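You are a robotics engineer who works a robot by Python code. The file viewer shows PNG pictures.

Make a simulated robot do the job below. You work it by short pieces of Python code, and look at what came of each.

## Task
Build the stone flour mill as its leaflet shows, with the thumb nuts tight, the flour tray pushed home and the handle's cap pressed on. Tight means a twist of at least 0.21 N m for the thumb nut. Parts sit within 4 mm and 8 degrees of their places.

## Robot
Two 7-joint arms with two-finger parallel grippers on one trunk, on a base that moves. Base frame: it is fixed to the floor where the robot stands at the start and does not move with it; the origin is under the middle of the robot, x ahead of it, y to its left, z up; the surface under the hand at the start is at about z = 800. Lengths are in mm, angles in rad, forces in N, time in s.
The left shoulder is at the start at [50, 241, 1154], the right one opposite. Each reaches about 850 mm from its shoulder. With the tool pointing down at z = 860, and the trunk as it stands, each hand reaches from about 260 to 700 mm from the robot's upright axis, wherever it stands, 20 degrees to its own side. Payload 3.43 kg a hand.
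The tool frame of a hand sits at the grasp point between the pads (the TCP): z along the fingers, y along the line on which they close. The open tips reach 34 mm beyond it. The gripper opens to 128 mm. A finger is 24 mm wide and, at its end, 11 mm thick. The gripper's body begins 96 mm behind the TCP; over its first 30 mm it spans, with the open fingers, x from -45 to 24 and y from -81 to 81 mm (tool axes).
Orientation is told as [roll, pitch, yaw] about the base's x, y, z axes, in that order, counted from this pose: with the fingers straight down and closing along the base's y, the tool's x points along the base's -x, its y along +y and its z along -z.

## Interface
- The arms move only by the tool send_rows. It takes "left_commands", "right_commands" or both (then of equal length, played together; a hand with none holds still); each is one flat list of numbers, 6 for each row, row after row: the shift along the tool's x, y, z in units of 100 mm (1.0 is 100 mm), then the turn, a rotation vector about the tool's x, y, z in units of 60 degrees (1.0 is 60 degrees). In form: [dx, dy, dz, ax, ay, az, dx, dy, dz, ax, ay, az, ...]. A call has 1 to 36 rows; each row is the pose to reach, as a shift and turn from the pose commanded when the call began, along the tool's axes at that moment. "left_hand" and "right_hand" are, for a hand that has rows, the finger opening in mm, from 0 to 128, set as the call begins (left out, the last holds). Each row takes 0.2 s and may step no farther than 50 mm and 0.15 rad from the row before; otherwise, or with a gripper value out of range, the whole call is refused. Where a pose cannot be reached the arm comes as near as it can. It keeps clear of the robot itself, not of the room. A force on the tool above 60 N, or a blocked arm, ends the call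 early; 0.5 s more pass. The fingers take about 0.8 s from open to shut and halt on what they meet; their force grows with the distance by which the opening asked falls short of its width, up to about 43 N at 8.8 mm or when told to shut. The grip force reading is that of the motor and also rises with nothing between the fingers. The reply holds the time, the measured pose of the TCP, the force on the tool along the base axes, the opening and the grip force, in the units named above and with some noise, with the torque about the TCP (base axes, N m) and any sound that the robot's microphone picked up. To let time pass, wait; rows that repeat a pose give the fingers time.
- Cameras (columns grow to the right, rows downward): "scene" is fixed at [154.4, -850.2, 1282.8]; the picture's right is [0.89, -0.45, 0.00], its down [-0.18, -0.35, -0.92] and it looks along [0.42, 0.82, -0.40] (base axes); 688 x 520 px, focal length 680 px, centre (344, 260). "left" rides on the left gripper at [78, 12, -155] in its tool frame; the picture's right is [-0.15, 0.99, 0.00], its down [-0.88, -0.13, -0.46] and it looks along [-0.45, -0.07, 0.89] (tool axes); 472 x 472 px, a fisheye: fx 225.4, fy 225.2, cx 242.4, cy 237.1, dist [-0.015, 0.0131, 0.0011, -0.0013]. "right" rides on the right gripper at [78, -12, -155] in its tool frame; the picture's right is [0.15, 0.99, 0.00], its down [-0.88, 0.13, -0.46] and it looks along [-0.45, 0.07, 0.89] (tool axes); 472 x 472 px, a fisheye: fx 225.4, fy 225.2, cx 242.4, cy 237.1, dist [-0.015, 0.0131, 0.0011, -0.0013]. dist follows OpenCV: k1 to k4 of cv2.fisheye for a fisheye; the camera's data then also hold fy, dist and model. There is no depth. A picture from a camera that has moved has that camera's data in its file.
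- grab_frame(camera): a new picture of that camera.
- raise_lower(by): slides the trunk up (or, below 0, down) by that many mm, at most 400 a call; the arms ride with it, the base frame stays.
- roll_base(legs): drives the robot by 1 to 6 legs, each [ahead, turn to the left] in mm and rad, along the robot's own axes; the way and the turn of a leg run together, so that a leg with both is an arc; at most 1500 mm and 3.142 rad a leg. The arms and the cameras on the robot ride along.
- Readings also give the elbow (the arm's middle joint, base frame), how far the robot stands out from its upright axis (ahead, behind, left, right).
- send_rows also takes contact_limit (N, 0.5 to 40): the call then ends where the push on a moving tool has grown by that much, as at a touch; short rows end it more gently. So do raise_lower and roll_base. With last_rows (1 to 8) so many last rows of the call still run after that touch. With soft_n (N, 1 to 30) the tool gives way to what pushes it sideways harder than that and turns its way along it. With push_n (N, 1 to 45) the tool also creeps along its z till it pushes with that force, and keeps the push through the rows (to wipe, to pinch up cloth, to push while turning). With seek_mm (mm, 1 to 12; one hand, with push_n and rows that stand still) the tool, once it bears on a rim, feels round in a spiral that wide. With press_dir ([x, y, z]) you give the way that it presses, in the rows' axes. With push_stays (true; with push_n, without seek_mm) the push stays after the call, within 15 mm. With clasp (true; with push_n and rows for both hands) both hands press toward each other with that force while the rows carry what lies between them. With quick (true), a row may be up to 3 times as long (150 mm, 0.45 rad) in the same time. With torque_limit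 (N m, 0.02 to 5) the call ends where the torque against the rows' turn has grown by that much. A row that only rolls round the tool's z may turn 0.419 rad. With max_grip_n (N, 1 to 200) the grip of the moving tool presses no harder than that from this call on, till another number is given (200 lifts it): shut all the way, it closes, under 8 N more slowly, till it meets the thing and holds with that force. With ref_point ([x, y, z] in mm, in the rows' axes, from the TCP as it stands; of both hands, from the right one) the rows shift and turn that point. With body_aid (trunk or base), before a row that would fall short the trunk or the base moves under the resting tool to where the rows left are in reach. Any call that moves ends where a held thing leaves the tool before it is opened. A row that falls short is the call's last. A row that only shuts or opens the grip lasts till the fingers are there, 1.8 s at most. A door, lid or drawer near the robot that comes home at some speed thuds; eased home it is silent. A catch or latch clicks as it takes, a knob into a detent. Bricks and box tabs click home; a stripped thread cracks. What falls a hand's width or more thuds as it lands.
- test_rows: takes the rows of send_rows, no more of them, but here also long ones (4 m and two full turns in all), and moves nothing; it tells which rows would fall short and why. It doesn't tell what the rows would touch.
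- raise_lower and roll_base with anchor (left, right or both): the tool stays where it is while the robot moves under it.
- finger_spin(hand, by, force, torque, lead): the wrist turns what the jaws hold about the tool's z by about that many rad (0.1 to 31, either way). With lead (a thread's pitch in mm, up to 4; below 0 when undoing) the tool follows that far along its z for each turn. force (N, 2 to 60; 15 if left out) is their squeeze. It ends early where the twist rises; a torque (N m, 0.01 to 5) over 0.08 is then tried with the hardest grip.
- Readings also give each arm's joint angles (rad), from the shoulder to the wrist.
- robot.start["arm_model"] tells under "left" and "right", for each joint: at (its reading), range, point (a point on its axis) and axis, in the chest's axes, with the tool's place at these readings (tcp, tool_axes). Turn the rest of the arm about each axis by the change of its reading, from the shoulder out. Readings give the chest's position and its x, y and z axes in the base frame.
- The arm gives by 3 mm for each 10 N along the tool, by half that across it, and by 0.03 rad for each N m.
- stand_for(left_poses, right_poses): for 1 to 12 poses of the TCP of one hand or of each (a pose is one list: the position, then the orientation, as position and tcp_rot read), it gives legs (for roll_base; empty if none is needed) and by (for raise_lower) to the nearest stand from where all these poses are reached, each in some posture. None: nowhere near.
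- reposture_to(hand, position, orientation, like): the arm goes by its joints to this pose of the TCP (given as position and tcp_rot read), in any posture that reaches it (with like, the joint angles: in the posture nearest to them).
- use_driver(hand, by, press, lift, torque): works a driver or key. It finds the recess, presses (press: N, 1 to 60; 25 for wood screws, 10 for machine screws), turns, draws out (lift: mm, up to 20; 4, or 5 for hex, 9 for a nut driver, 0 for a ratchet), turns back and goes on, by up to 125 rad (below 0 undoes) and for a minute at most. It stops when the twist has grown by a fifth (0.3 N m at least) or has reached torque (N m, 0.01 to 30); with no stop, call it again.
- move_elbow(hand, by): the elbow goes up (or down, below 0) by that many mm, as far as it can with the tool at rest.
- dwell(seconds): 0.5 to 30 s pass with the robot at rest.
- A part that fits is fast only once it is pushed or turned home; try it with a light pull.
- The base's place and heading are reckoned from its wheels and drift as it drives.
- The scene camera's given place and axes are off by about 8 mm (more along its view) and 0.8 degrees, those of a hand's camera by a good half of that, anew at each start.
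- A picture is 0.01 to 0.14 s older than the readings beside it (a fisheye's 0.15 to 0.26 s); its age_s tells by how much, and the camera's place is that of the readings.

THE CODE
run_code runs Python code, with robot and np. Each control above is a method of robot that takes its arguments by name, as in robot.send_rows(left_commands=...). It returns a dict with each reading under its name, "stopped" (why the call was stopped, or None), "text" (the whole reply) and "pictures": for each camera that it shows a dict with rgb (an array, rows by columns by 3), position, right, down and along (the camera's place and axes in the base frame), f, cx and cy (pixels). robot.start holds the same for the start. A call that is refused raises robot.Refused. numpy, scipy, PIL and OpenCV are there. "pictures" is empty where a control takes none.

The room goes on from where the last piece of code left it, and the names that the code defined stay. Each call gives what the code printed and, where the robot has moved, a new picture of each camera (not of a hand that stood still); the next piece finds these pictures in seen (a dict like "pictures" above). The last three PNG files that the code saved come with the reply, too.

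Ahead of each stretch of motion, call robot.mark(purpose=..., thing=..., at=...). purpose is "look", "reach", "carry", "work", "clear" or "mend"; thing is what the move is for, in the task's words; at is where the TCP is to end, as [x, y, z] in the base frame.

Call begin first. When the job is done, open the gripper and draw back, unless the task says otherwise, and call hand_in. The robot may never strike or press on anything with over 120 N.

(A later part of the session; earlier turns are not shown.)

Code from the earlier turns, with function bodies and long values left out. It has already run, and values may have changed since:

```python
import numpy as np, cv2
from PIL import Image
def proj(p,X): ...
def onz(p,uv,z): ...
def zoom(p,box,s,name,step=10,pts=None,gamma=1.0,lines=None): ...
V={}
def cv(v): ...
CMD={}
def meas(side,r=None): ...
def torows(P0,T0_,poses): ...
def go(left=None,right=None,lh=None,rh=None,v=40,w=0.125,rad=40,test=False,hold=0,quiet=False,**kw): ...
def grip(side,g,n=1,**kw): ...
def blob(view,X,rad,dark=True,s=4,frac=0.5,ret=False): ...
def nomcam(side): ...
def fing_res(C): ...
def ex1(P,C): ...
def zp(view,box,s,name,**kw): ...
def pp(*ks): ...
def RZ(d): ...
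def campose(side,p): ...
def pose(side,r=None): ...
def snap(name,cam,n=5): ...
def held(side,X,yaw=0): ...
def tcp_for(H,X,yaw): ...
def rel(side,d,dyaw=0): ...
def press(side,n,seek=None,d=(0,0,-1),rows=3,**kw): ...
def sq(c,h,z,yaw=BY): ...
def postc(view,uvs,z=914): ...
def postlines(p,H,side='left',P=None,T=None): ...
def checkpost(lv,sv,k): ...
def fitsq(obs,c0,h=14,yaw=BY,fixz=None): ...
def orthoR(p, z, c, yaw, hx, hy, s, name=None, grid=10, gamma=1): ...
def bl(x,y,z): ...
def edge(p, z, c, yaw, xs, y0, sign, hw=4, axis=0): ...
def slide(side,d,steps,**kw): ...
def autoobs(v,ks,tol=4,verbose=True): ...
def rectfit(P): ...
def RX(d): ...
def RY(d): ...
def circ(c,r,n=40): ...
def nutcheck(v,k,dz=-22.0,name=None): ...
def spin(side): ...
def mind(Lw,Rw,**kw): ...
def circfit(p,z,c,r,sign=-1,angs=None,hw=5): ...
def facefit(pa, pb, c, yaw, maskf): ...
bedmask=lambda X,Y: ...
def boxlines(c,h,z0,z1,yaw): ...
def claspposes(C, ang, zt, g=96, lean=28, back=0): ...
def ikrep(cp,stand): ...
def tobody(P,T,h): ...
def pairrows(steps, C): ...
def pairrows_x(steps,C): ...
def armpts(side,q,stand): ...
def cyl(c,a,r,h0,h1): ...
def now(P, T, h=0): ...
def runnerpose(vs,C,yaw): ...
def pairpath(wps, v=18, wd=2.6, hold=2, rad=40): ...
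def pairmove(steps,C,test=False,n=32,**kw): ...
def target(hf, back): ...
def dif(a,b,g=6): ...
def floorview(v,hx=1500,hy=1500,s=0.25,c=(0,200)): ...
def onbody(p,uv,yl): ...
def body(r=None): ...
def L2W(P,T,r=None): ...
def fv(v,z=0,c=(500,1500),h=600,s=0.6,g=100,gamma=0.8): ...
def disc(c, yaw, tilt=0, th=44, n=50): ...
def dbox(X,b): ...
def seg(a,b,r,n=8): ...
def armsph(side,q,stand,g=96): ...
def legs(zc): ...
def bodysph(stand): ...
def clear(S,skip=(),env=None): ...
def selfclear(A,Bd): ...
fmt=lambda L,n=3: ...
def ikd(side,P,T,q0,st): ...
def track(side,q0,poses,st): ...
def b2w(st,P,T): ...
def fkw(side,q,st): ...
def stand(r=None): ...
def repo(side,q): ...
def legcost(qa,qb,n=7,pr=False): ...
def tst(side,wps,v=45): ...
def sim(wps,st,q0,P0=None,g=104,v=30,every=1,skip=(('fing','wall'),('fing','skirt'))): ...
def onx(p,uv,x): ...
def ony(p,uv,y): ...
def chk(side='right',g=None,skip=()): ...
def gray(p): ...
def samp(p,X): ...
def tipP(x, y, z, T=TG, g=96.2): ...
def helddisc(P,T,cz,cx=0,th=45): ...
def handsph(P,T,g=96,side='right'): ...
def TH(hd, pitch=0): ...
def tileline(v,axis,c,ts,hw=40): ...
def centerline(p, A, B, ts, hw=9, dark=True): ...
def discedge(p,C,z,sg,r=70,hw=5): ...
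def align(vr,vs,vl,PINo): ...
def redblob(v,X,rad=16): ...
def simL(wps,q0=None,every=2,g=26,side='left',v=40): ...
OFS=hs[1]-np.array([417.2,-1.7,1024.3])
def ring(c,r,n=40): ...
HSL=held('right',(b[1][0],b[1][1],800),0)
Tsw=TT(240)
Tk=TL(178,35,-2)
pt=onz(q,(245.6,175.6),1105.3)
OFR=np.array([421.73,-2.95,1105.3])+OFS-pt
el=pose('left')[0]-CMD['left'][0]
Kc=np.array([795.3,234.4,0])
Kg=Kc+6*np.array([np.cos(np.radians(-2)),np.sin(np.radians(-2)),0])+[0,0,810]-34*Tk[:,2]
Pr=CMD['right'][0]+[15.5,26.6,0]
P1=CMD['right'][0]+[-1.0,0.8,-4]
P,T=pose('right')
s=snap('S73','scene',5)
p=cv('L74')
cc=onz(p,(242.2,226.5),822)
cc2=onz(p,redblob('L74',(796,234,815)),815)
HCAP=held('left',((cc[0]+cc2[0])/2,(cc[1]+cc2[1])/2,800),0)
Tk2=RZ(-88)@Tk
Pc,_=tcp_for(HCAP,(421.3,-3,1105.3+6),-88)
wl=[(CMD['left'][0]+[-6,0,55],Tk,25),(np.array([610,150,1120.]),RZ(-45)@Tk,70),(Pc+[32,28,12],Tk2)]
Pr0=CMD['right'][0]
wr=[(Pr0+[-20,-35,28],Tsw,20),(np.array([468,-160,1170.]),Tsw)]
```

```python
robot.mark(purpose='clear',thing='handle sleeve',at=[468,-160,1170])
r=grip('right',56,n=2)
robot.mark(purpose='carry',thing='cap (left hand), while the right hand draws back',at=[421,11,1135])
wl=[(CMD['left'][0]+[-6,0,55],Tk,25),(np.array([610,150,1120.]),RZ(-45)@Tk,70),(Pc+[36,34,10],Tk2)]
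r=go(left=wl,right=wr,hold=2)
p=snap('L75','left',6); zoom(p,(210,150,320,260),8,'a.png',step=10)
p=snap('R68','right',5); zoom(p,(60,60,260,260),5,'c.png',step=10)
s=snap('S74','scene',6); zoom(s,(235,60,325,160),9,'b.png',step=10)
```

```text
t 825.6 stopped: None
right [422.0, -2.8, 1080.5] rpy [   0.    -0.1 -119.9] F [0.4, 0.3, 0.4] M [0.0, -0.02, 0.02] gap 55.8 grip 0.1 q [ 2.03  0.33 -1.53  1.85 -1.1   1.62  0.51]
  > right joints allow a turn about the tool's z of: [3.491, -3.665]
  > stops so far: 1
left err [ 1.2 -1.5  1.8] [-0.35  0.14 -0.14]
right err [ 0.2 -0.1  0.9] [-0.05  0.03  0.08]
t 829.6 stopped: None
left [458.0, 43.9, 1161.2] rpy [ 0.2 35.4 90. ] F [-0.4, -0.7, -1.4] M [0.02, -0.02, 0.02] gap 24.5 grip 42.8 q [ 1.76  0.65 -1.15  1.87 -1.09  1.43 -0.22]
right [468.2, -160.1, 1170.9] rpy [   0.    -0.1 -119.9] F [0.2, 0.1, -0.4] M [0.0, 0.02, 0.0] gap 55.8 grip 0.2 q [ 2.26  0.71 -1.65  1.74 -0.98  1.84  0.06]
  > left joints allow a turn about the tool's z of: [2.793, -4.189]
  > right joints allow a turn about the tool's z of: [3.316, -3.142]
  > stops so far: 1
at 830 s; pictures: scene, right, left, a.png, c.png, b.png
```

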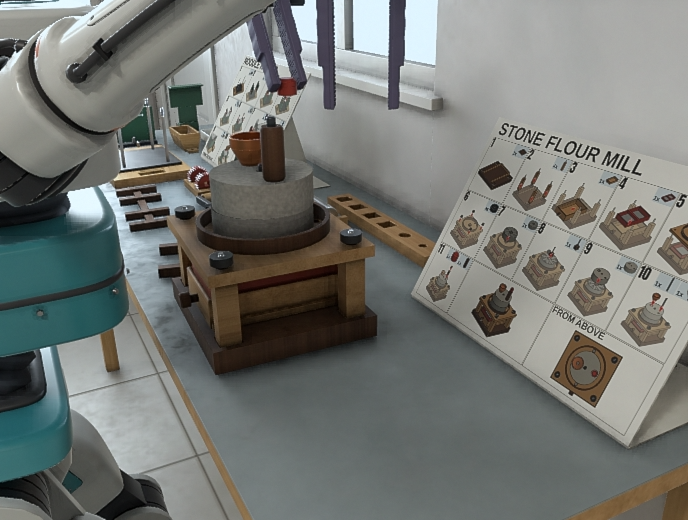

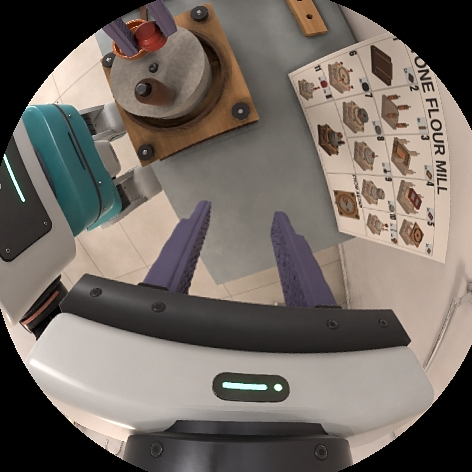

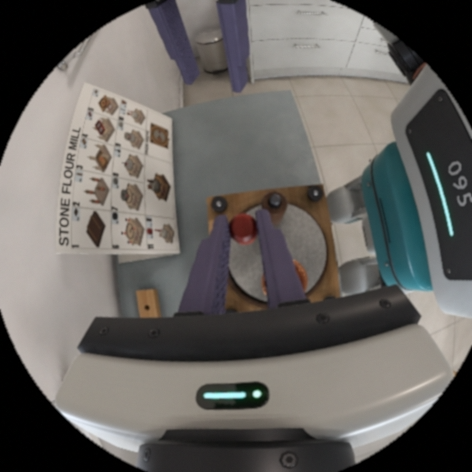

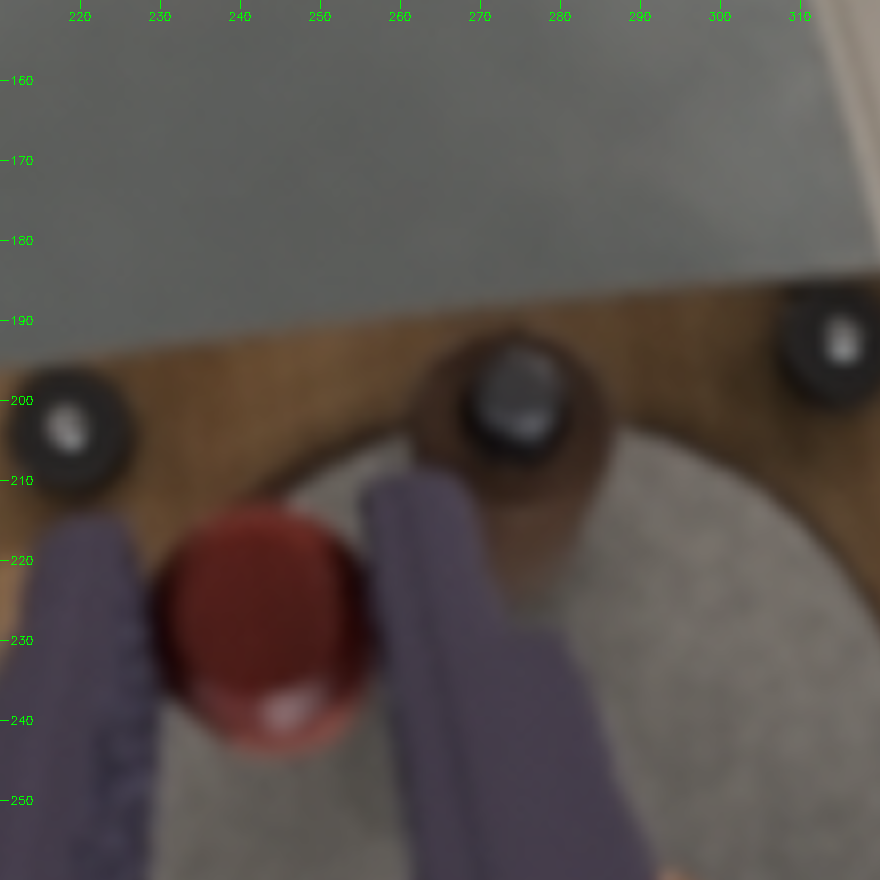

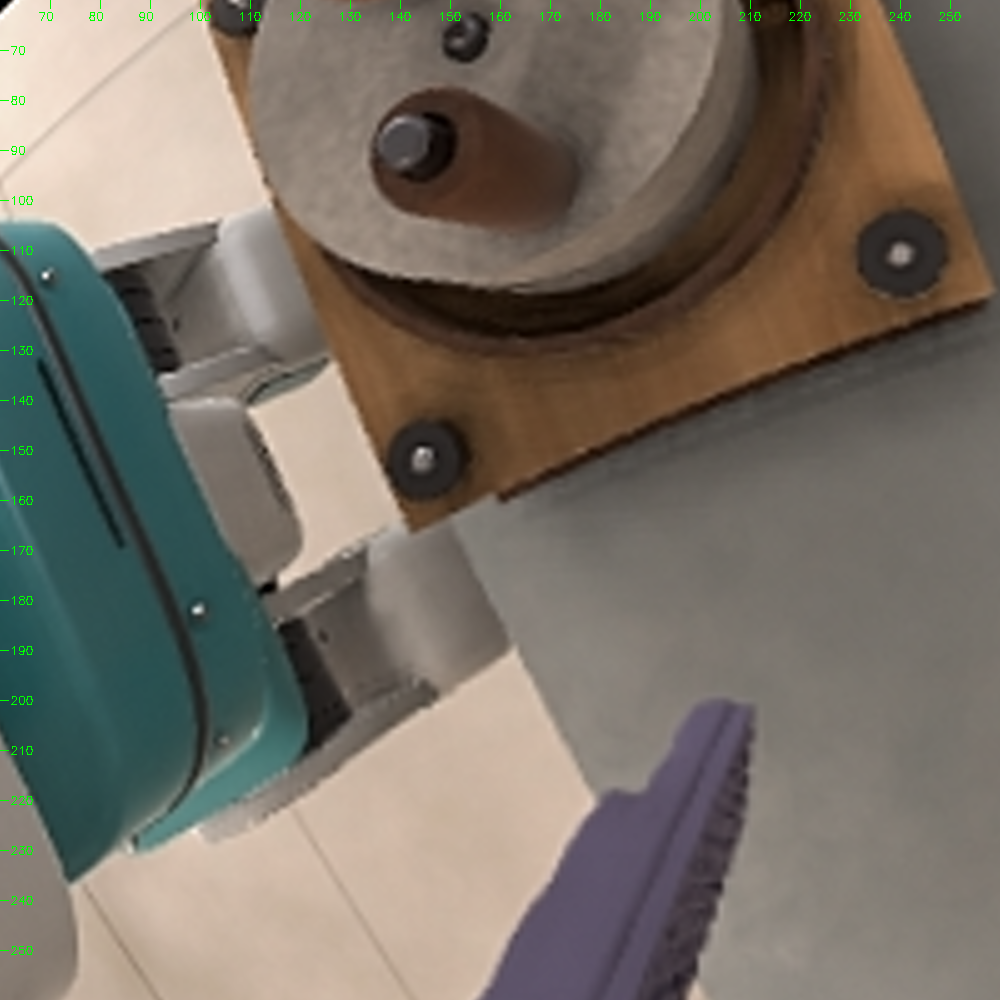

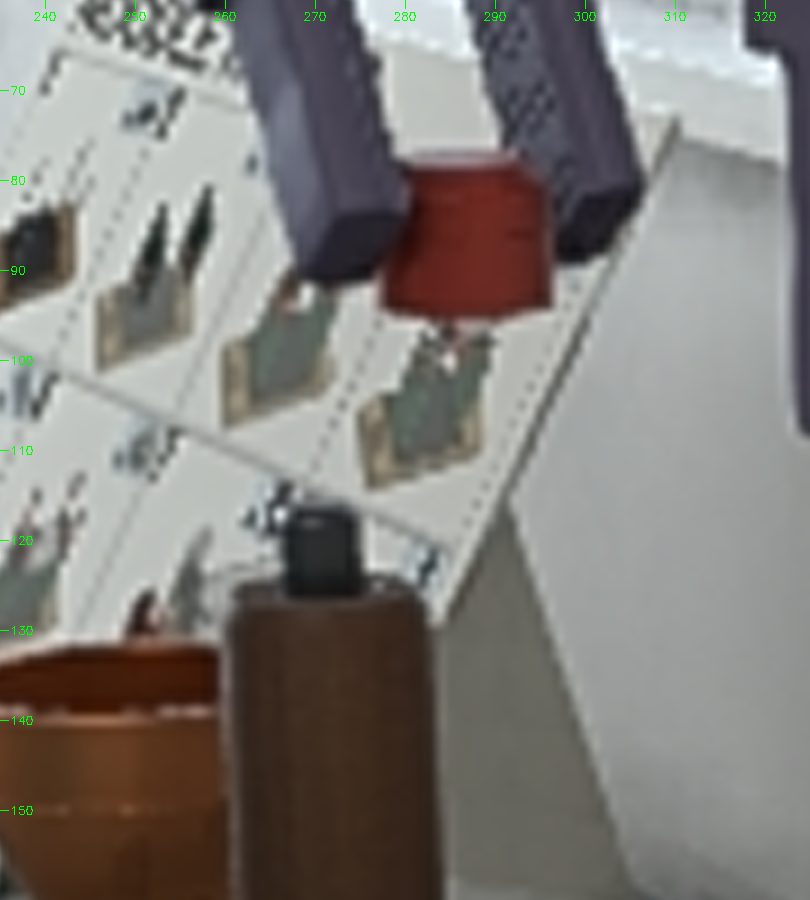

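```python
p=cv('L75'); q=cv('R68'); s=cv('S74'); P,T=pose('left')
ptL=onz(p,(275.3,199.0),1105.3); ptR=onz(q,(140.3,88.8),1105.3); print(ptL,ptR,onz(p,(274.2,201.8),1094.3))
Bc=P+T@HCAP[0]; print('cap bottom',Bc,onz(p,(242.2,226.3),Bc[2]+22))
OFL=onz(s,(270.9,116.8),1105.3)*0+np.array([421.73,-2.95,1105.3])+OFS-ptL
zoom(s,(255,70,305,135),13,'b.png',step=10,lines=[proj(s,ring(Bc+OFS,12.5)),proj(s,ring(Bc+OFS+[0,0,22],9)),proj(s,ring(ptL+OFS,5.6))])
zoom(p,(220,185,295,255),11,'a.png',step=10,gamma=.7,lines=[proj(p,ring(Bc,12.5)),proj(p,ring(Bc+[0,0,18],12.5)),proj(p,ring(Bc+[0,0,22],9)),proj(p,ring(ptL,5.6))])
zoom(q,(115,15,185,110),9,'c.png',step=10,gamma=.8,lines=[proj(q,ring(Bc+ptR-ptL,12.5)),proj(q,ring(Bc+ptR-ptL+[0,0,22],9)),proj(q,ring(ptR,5.6))])
```

```text
[ 421.6074497    -2.61910806 1105.3       ] [ 421.16959627   -4.19750598 1105.3       ] [ 422.14103186   -2.97348999 1094.3       ]
cap bottom [ 458.24077661   29.56331231 1122.9537559 ] [ 457.7828505    29.81879545 1144.9537559 ]
at 830 s; pictures: b.png, a.png, c.png
```

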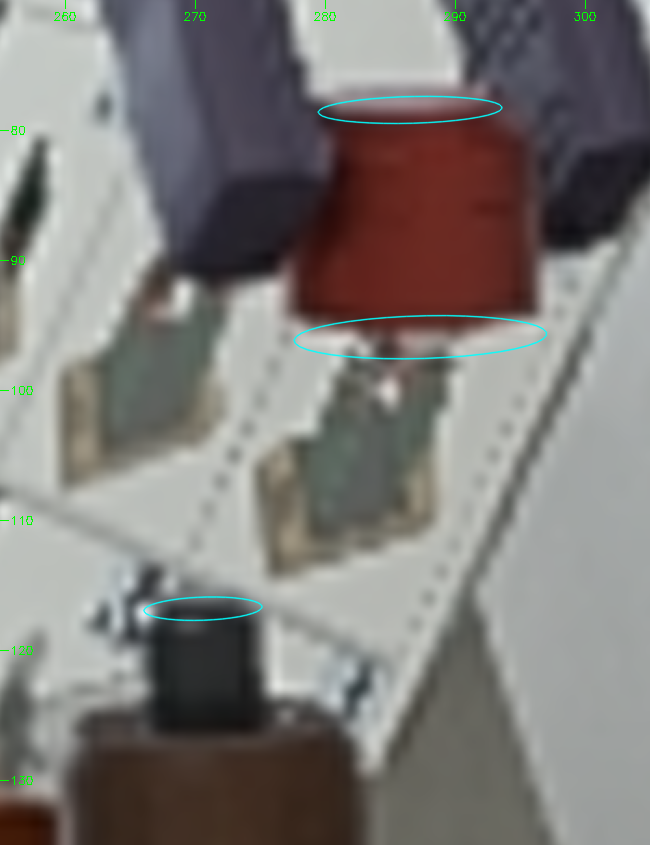

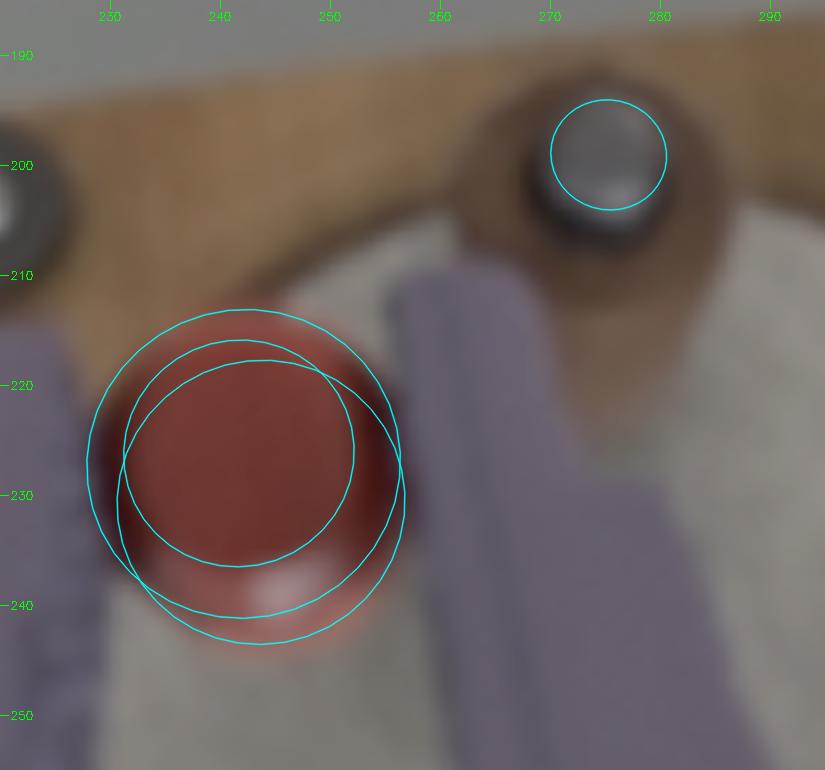

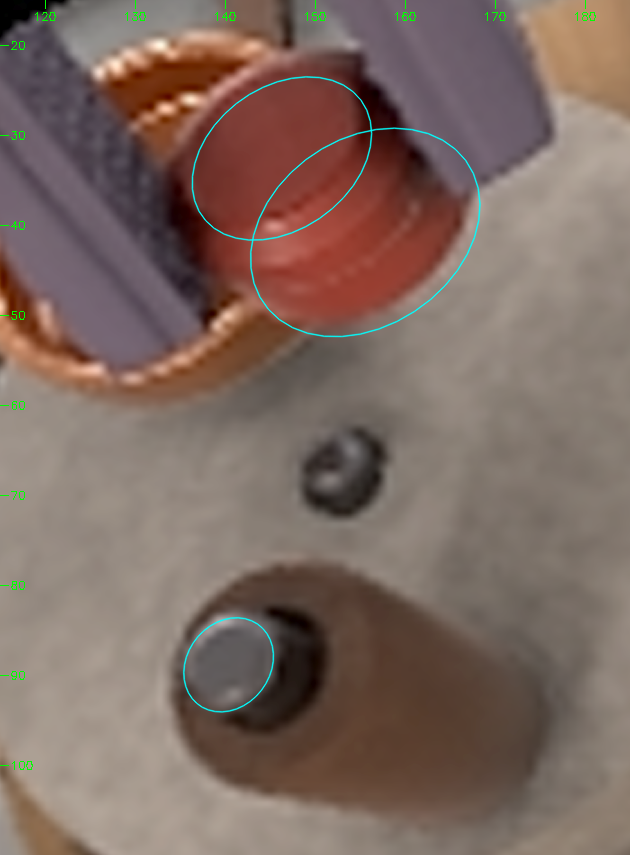

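```python
dC=np.array([457.7,30.3,1124.8])-P; el=P-CMD['left'][0]; print(dC,el)
Pc=np.array([421.6,-2.6,1105.3+4.5])-dC-el
r=go(left=[(Pc+[3,3,9],Tk2,9),(Pc,Tk2)],v=20,hold=2)
p=snap('L76','left',6); p=cv('L76'); q=snap('R69','right',6); q=cv('R69'); s=snap('S75','scene',6); s=cv('S75'); P,T=pose('left'); Bc=P+dC; print(Bc)
zoom(s,(248,80,298,140),14,'b.png',step=10,lines=[proj(s,ring(Bc+OFS,12.5))])
zoom(p,(215,195,275,265),11,'a.png',step=10,gamma=.7)
zoom(q,(110,60,180,125),11,'c.png',step=10,gamma=.8,lines=[proj(q,ring(ptR+[0,0,Bc[2]-1105.3],12.5)),proj(q,ring(ptR+[0,0,Bc[2]-1105.3+20.5],9))])
print('cap',centerline(s,ptL+OFS,None,[Bc[2]+3],hw=17),'pin',centerline(s,ptL+OFS,None,[1100],hw=10))
```

```text
[ -0.02206377 -14.03544097 -36.14022846] [ 0.92878634 -1.03963123  1.50156727]
left err [ 1.4 -1.3  1.2] [-0.35  0.14 -0.03]
t 830.8 stopped: None
left [422.1, 11.2, 1145.6] rpy [ 0.2 35.4 90.1] F [-0.9, -0.2, -0.2] M [0.02, -0.02, -0.02] gap 24.5 grip 43.0 q [ 1.77  0.6  -1.17  2.   -1.14  1.34 -0.07]
  > left joints allow a turn about the tool's z of: [2.967, -4.189]
  > stops so far: 1
[ 421.88834823   -2.64179958 1109.55282099]
cap (array([ 0.93580664, -0.35251374,  0.        ]), [(np.float64(0.21), np.float64(24.6))]) pin (array([ 0.93580664, -0.35251374,  0.        ]), [(np.float64(-0.07), np.float64(11.1))])
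at 831 s; pictures: scene, left, b.png, a.png, c.png
```

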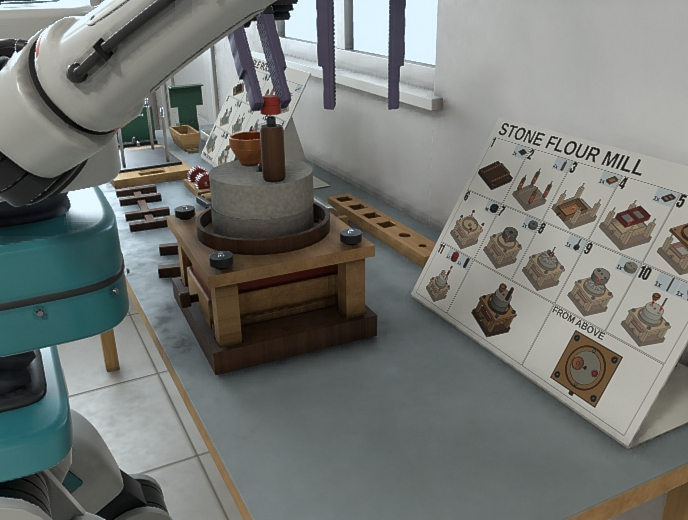

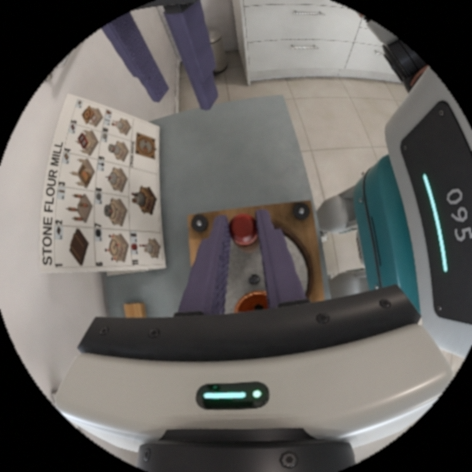

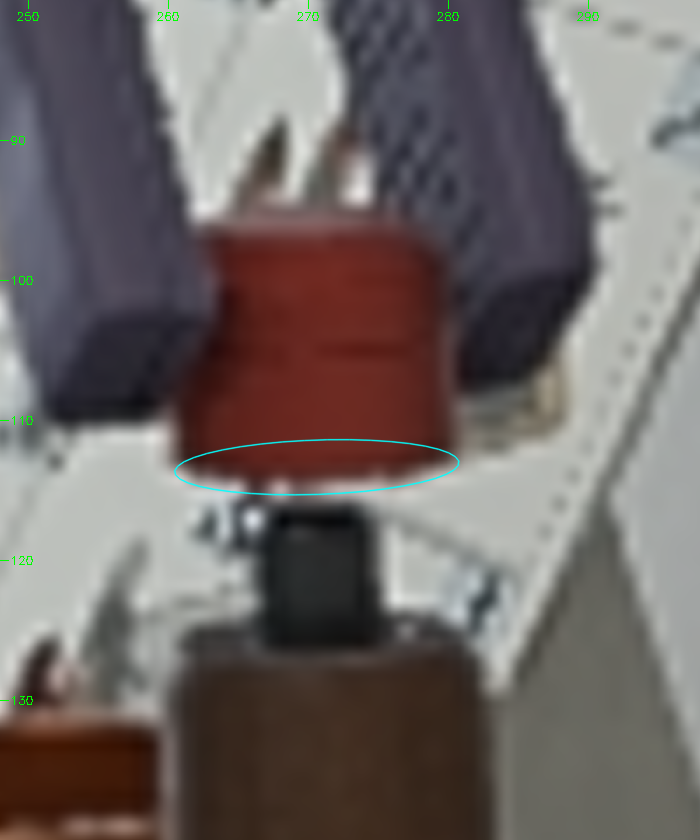

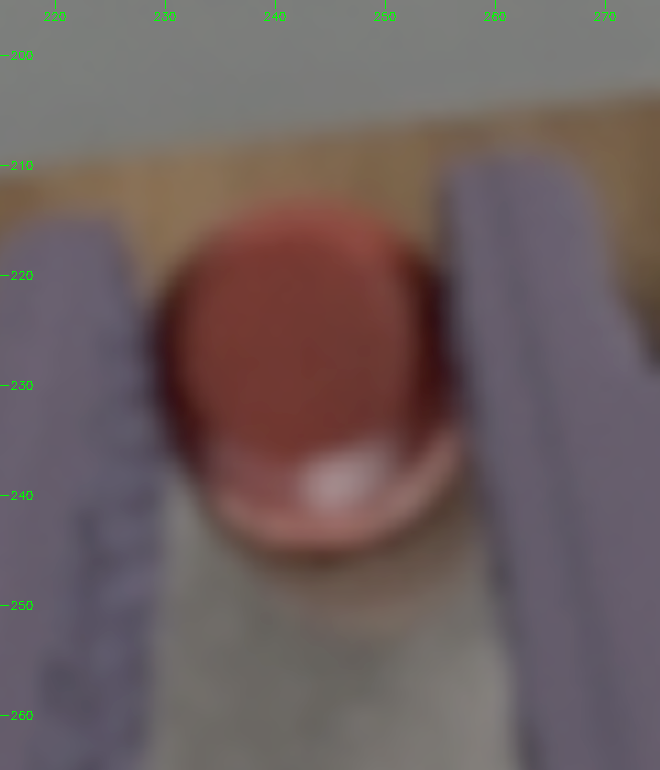

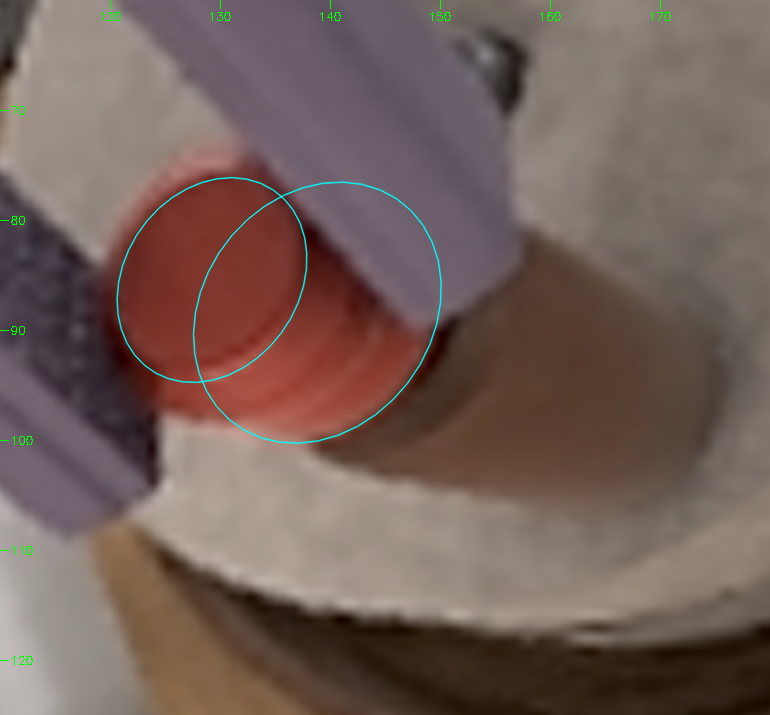

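```python
robot.mark(purpose='work',thing='cap, pressed onto the handle pin',at=[422,11,1131])
P1=CMD['left'][0]+[-0.2,-0.3,-17]
r=go(left=[(P1,Tk2)],v=2.5,contact_limit=7)
P,T=pose('left'); print(P+dC); print(r['text'][-500:])
s=snap('S76','scene',6); zoom(s,(248,80,298,140),14,'b.png',step=10)
```

```text
left err [ 1.2 -2.   5.4] [-0.58  0.14 -0.14]
t 832.9 stopped: None
left [421.7, 10.2, 1132.8] rpy [ 0.2 35.6 90. ] F [-0.1, -0.3, 6.7] M [-0.01, 0.02, -0.02] gap 24.5 grip 43.1 q [ 1.74  0.61 -1.18  2.02 -1.17  1.32 -0.07]
  > left joints allow a turn about the tool's z of: [2.967, -4.189]
  > stops so far: 1
[ 422.06432107   -3.26101343 1096.30081669]
-0.01, 0.01, -0.01]
right_finger_gap: 55.8
right_grip_force: 0.0
right_joint angles: [2.265, 0.71, -1.653, 1.745, -0.977, 1.838, 0.058]
right_elbow: [322.6, -408.3, 1316.6]
left joints allow a turn about the tool's z of: [2.967, -4.189]
trunk travel left (down, up): [-330.0, 71.0]
robot x, y, heading: [78.2, 13.4, 0.006]
stands out: [456.0, 280.0, 471.0, 491.0]
chest position: [79.4, 16.4, 1159.1]
chest axes: [[0.9999, 0.0118, 0.0003], [-0.0118, 0.9999, 0.0], [-0.0003, 0.0, 1.0]]
stops so far: 1
at 833 s; pictures: scene, left, b.png
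```

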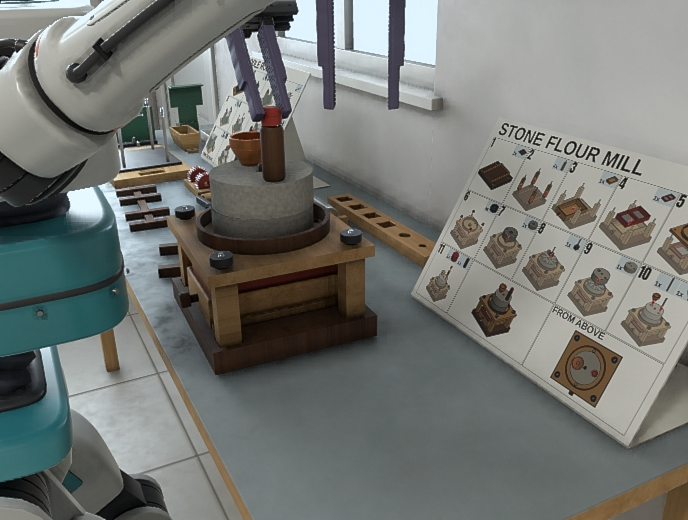

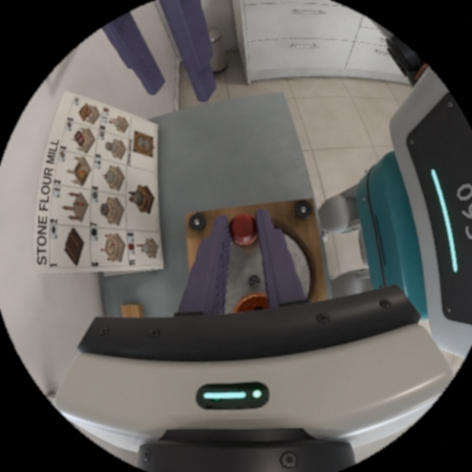

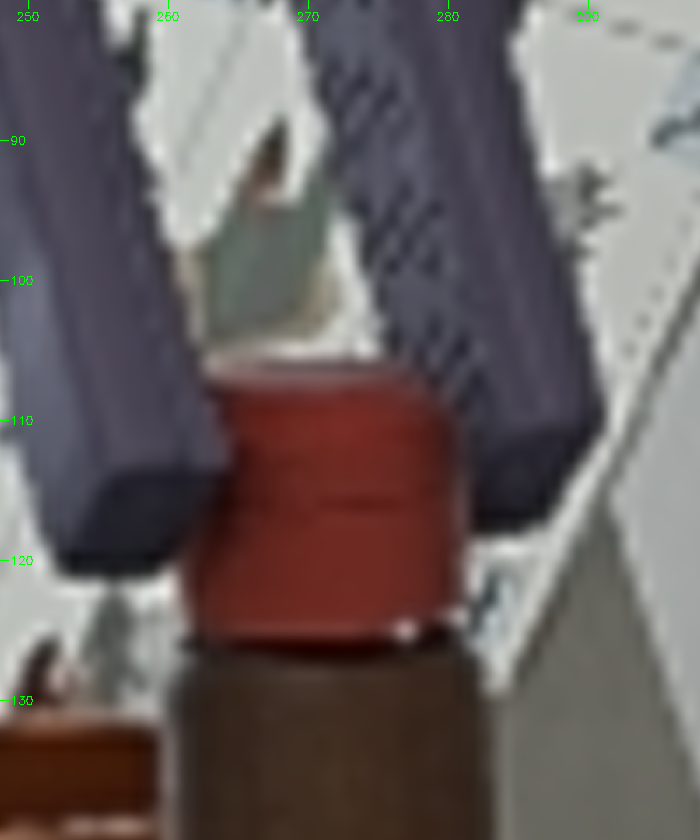

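```python
r=press('left',32,rows=8)
print(r['text'])
P,T=pose('left'); print(P+dC)
s=snap('S77','scene',6); zoom(s,(248,80,298,140),14,'b.png',step=10)
```

```text
t 834.7 stopped: None
left [420.8, 11.5, 1127.0] rpy [-0.2 37.4 90. ] F [-1.5, -1.2, 29.7] M [-0.48, 0.15, -0.04] gap 24.4 grip 43.2 q [ 1.71  0.64 -1.18  2.05 -1.19  1.28 -0.08]
  > left joints allow a turn about the tool's z of: [2.967, -4.189]
  > heard: snap
  > stops so far: 1
moved [-0.6  1.1 -6.3]
time: 834.7
left_position: [420.8, 11.5, 1127.0]
left_tcp_rot: [-0.004, 0.653, 1.571]
left_contact_force: [-1.5, -1.2, 29.7]
left_mean force: [-0.93, 0.25, 24.71]
left_torque: [-0.48, 0.15, -0.04]
left_finger_gap: 24.4
left_grip_force: 43.2
left_joint angles: [1.709, 0.635, -1.178, 2.053, -1.187, 1.279, -0.079]
left_elbow: [381.8, 431.6, 1201.3]
right_position: [466.1, -161.0, 1170.6]
right_tcp_rot: [0.002, 0.001, -2.093]
right_contact_force: [-0.3, 0.4, 0.8]
right_mean force: [-0.37, 0.14, -0.21]
right_torque: [0.01, -0.01, -0.02]
right_finger_gap: 55.8
right_grip_force: 0.0
right_joint angles: [2.265, 0.71, -1.653, 1.745, -0.979, 1.838, 0.058]
right_elbow: [322.6, -408.3, 1316.6]
left joints allow a turn about the tool's z of: [2.967, -4.189]
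trunk travel left (down, up): [-330.0, 71.0]
robot x, y, heading: [78.2, 13.4, 0.006]
stands out: [454.0, 280.0, 478.0, 491.0]
chest position: [76.6, 17.2, 1157.8]
chest axes: [[0.9999, 0.0118, 0.0019], [-0.0118, 0.9999, -0.0002], [-0.0019, 0.0002, 1.0]]
heard: snap
stops so far: 1
[ 421.05764323   -2.72361896 1090.3609898 ]
at 835 s; pictures: scene, left, b.png
```

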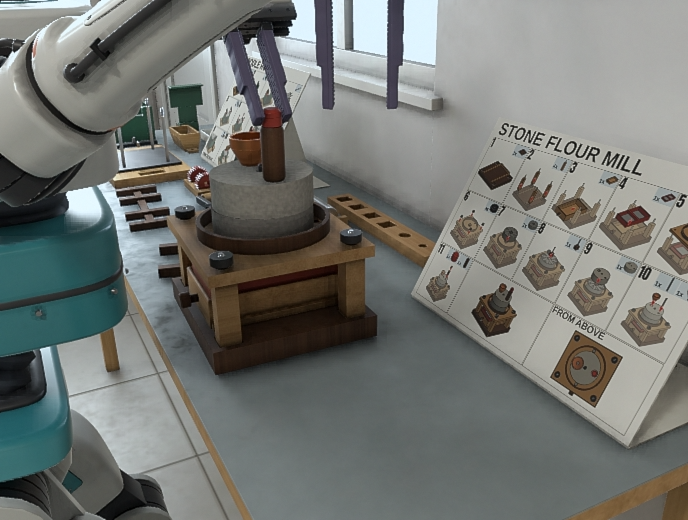

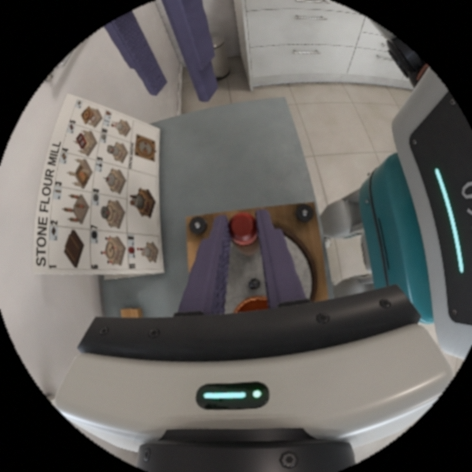

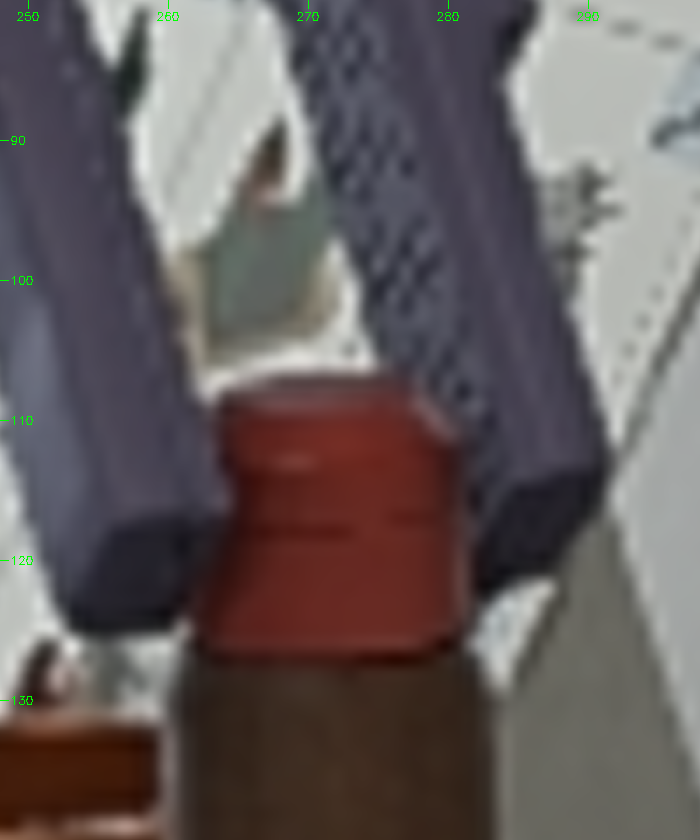

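```python
CMD['left']=(np.array([420.5,12.2,1109.5]),Tk2)
robot.mark(purpose='work',thing='cap, light pull to check it',at=[421,11,1131])
r=go(left=[(CMD['left'][0]+[0,0,14],Tk2)],v=5,hold=3)
print(r['left_mean force'],pose('left')[0])
s=snap('S78','scene',6); zoom(s,(248,80,298,140),14,'b.png',step=10)
```

```text
left err [ 1.1 -1.8  4.7] [-0.98  0.05 -0.14]
t 836.4 stopped: None
left [421.6, 10.4, 1128.2] rpy [ 0.1 36.  89.9] F [-0.4, -1.4, 5.7] M [-0.25, -0.01, 0.01] gap 24.3 grip 43.3 q [ 1.72  0.62 -1.18  2.04 -1.18  1.31 -0.07]
  > left joints allow a turn about the tool's z of: [2.967, -4.189]
  > stops so far: 1
[0.06, -1.16, 5.13] [ 421.83703778   10.47166691 1127.88734093]
at 836 s; pictures: scene, b.png
```

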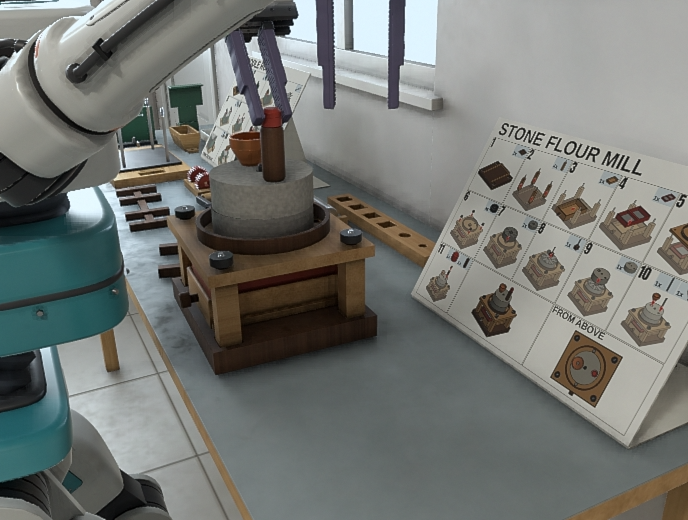

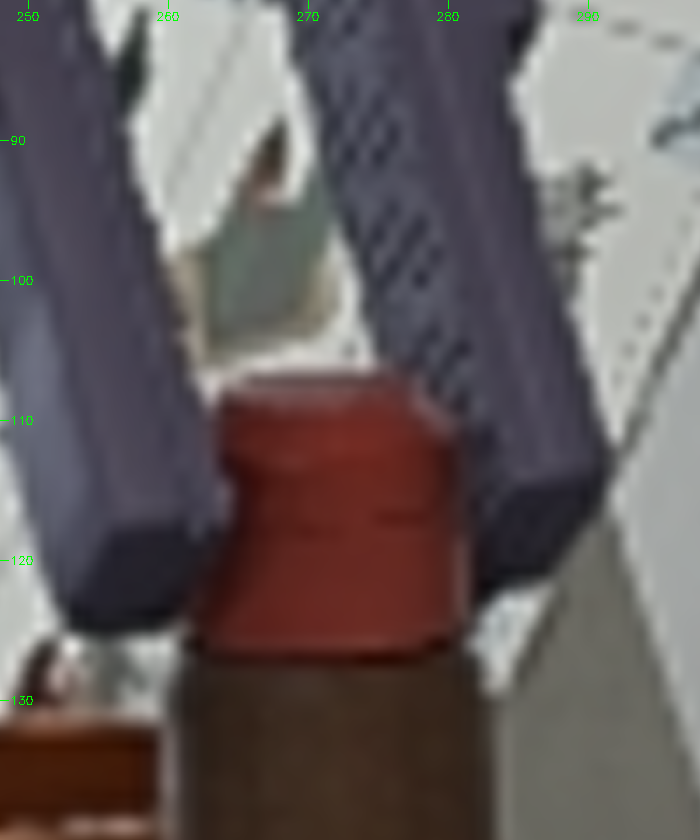

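```python
r=go(left=[(CMD['left'][0]+[0,-0.5,5.8],Tk2)],v=3,hold=6)
Fpull=r['left_mean force']; print(Fpull,pose('left')[0])
s=snap('S79','scene',8); zoom(s,(248,80,298,190),8,'b.png',step=10)
q=snap('R70','right',6); zoom(q,(110,60,180,125),11,'c.png',step=10,gamma=.8)
```

```text
left err [ 0.7 -0.9  1.3] [-0.58  0.09 -0.05]
t 838.5 stopped: None
left [421.2, 10.8, 1130.6] rpy [ 0.1 35.6 90. ] F [0.6, -2.2, -0.9] M [-0.13, -0.04, 0.01] gap 24.3 grip 43.3 q [ 1.73  0.61 -1.18  2.03 -1.17  1.32 -0.07]
  > left joints allow a turn about the tool's z of: [2.967, -4.189]
  > stops so far: 1
[0.44, -1.04, -0.83] [ 421.00401452   10.25591123 1130.77102078]
at 839 s; pictures: scene, left, b.png, c.png
```

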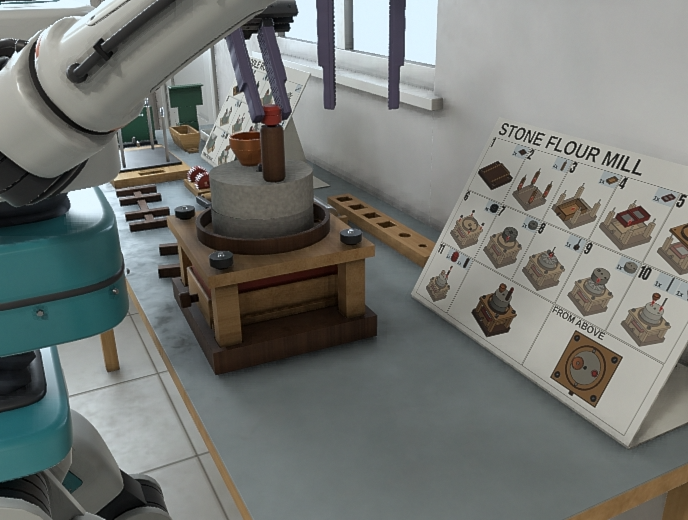

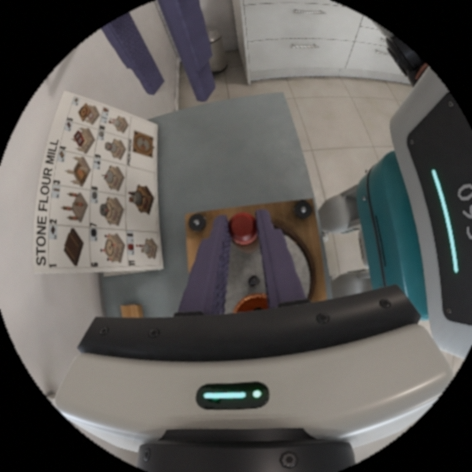

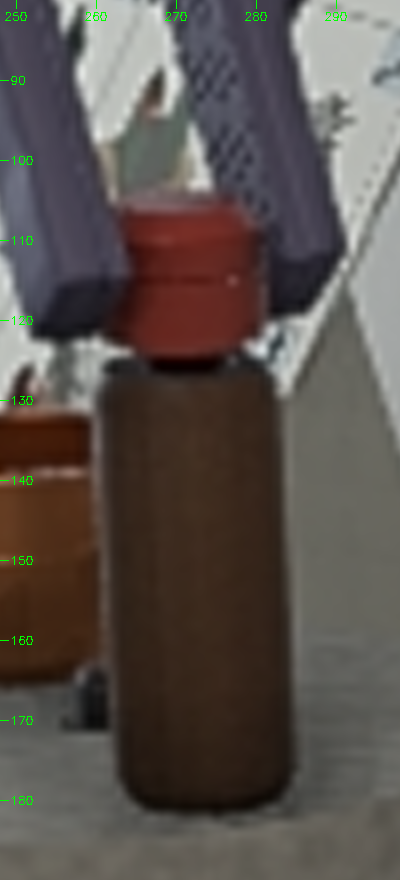

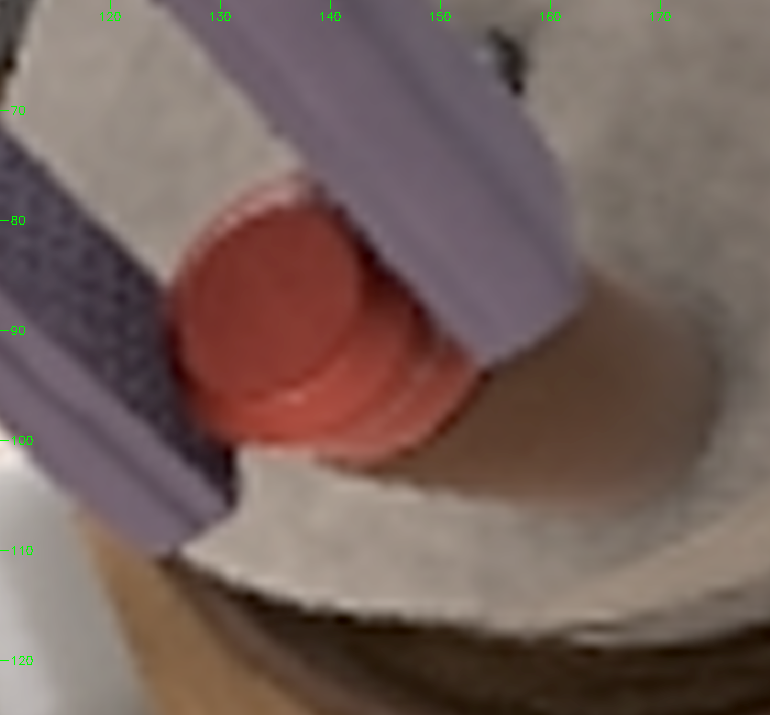

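```python
r=go(left=[(CMD['left'][0]+[0,-0.3,-3.7],Tk2)],v=2,hold=4)
print(r['left_mean force'],pose('left')[0])
s=snap('S80','scene',8)
def captop(n):
    a=V[n][1]['rgb'].astype(float)[100:132,268:274].mean(1); g=a[:,0]-a[:,1]
    return np.round(g).astype(int)
for n in('S76','S77','S78','S79','S80'): print(n,captop(n))
im=np.hstack([zoom(V[n][1],(256,98,288,134),8,None,step=0) for n in('S76','S78','S79','S80')]); Image.fromarray(im).save('b.png')
```

```text
left err [1.5 0.  1.9] [-0.24  0.19 -0.12]
t 840.2 stopped: None
left [422.0, 11.4, 1127.5] rpy [ 0.2 35.2 90. ] F [-0.3, -0.4, 2.6] M [-0.06, 0.02, -0.01] gap 24.3 grip 43.6 q [ 1.73  0.61 -1.18  2.03 -1.18  1.31 -0.07]
  > left joints allow a turn about the tool's z of: [2.967, -4.189]
  > stops so far: 1
[-0.08, -0.07, 2.04] [ 421.42443036   10.10857774 1127.78160803]
S76 [-2  0  1  1  1  5 16 32 52 66 71 71 68 65 63 63 63 64 65 66 67 66 66 66
 65 55 36 21 16 16 18 18]
S77 [-2  0  2  2  0 -1  3 15 28 44 58 66 66 63 59 58 57 57 56 58 59 60 61 61
 61 60 52 38 24 17 17 17]
S78 [-2  0  1  2  0  0  6 19 34 48 59 65 65 63 59 59 58 58 57 58 59 60 61 62
 62 60 51 35 22 16 16 17]
S79 [-2  0  2  7 14 22 37 56 69 72 69 65 61 60 59 59 60 61 62 62 62 62 63 59
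 48 28 12  9 13 16 17 18]
S80 [-2  0  1  2  0  0  6 20 35 50 61 67 67 63 59 56 56 56 56 58 58 59 60 61
 61 59 51 35 22 17 17 18]
at 840 s; pictures: scene, left, b.png
```

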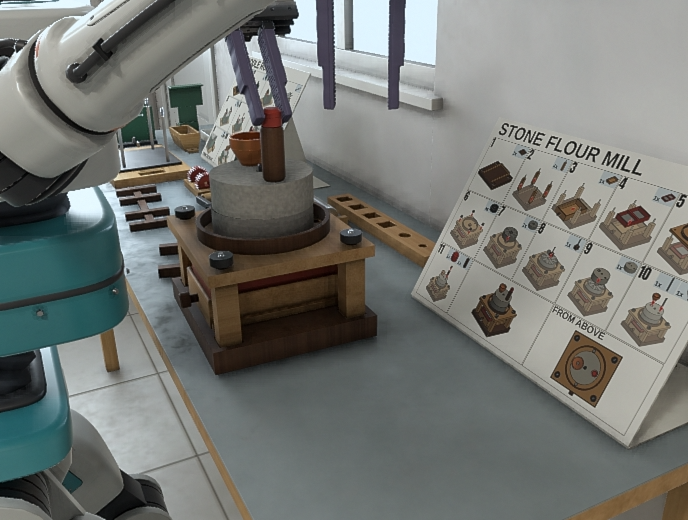

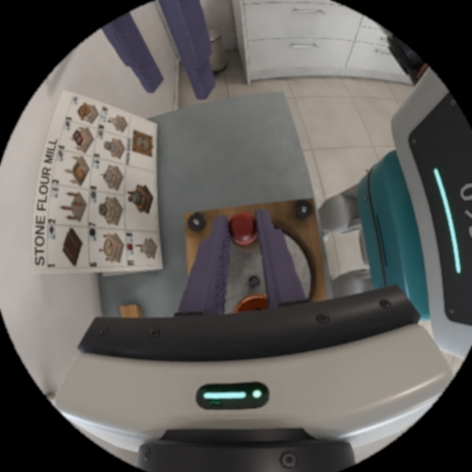

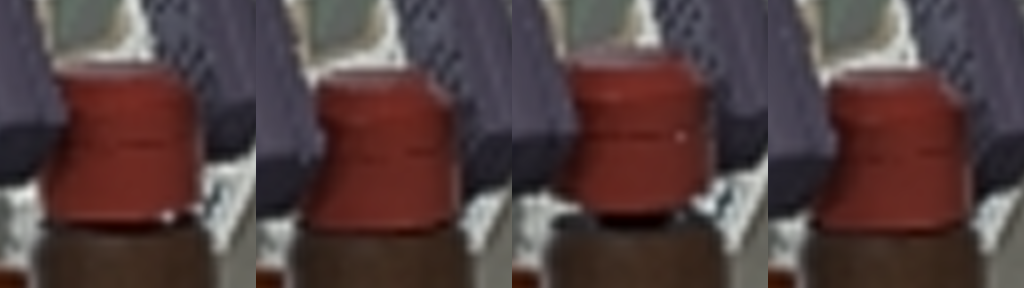

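```python
robot.mark(purpose='clear',thing='cap',at=[450,150,1220])
r=grip('left',56,n=2)
Pq=CMD['left'][0]
wl=[(Pq-45*Tk2[:,2],Tk2,25),(np.array([450,150,1220.]),Tk2)]
go(left=wl,test=True)
r=go(left=wl,hold=2)
print(r['left_mean force'])
s=snap('S81','scene',8); zoom(s,(150,80,400,390),3.2,'b.png',step=0)
p=snap('L77','left',6); zoom(p,(160,60,380,280),4.5,'a.png',step=0)
q=snap('R71','right',6); zoom(q,(60,0,280,200),4.5,'c.png',step=0)
```

```text
t 841.4 stopped: None
left [421.1, 10.4, 1126.9] rpy [ 0.9 35.2 90.4] F [-0.1, 0.1, 0.4] M [-0.01, -0.01, 0.02] gap 56.3 grip 0.0 q [ 1.73  0.6  -1.18  2.02 -1.18  1.32 -0.07]
  > left joints allow a turn about the tool's z of: [2.967, -4.189]
  > stops so far: 1
6 rows; every row is in reach
left err [ 0.3 -1.   1. ] [-0.12  0.28 -0.19]
t 843.2 stopped: None
left [450.3, 149.0, 1221.0] rpy [ 0.3 35.1 90. ] F [1.1, -0.6, -0.1] M [-0.04, -0.01, 0.01] gap 56.3 grip 0.0 q [ 1.8   0.84 -0.99  1.78 -0.92  1.69 -0.36]
  > left joints allow a turn about the tool's z of: [2.793, -4.014]
  > stops so far: 1
[-0.37, -0.24, 0.05]
at 843 s; pictures: scene, left, b.png, a.png, c.png
```

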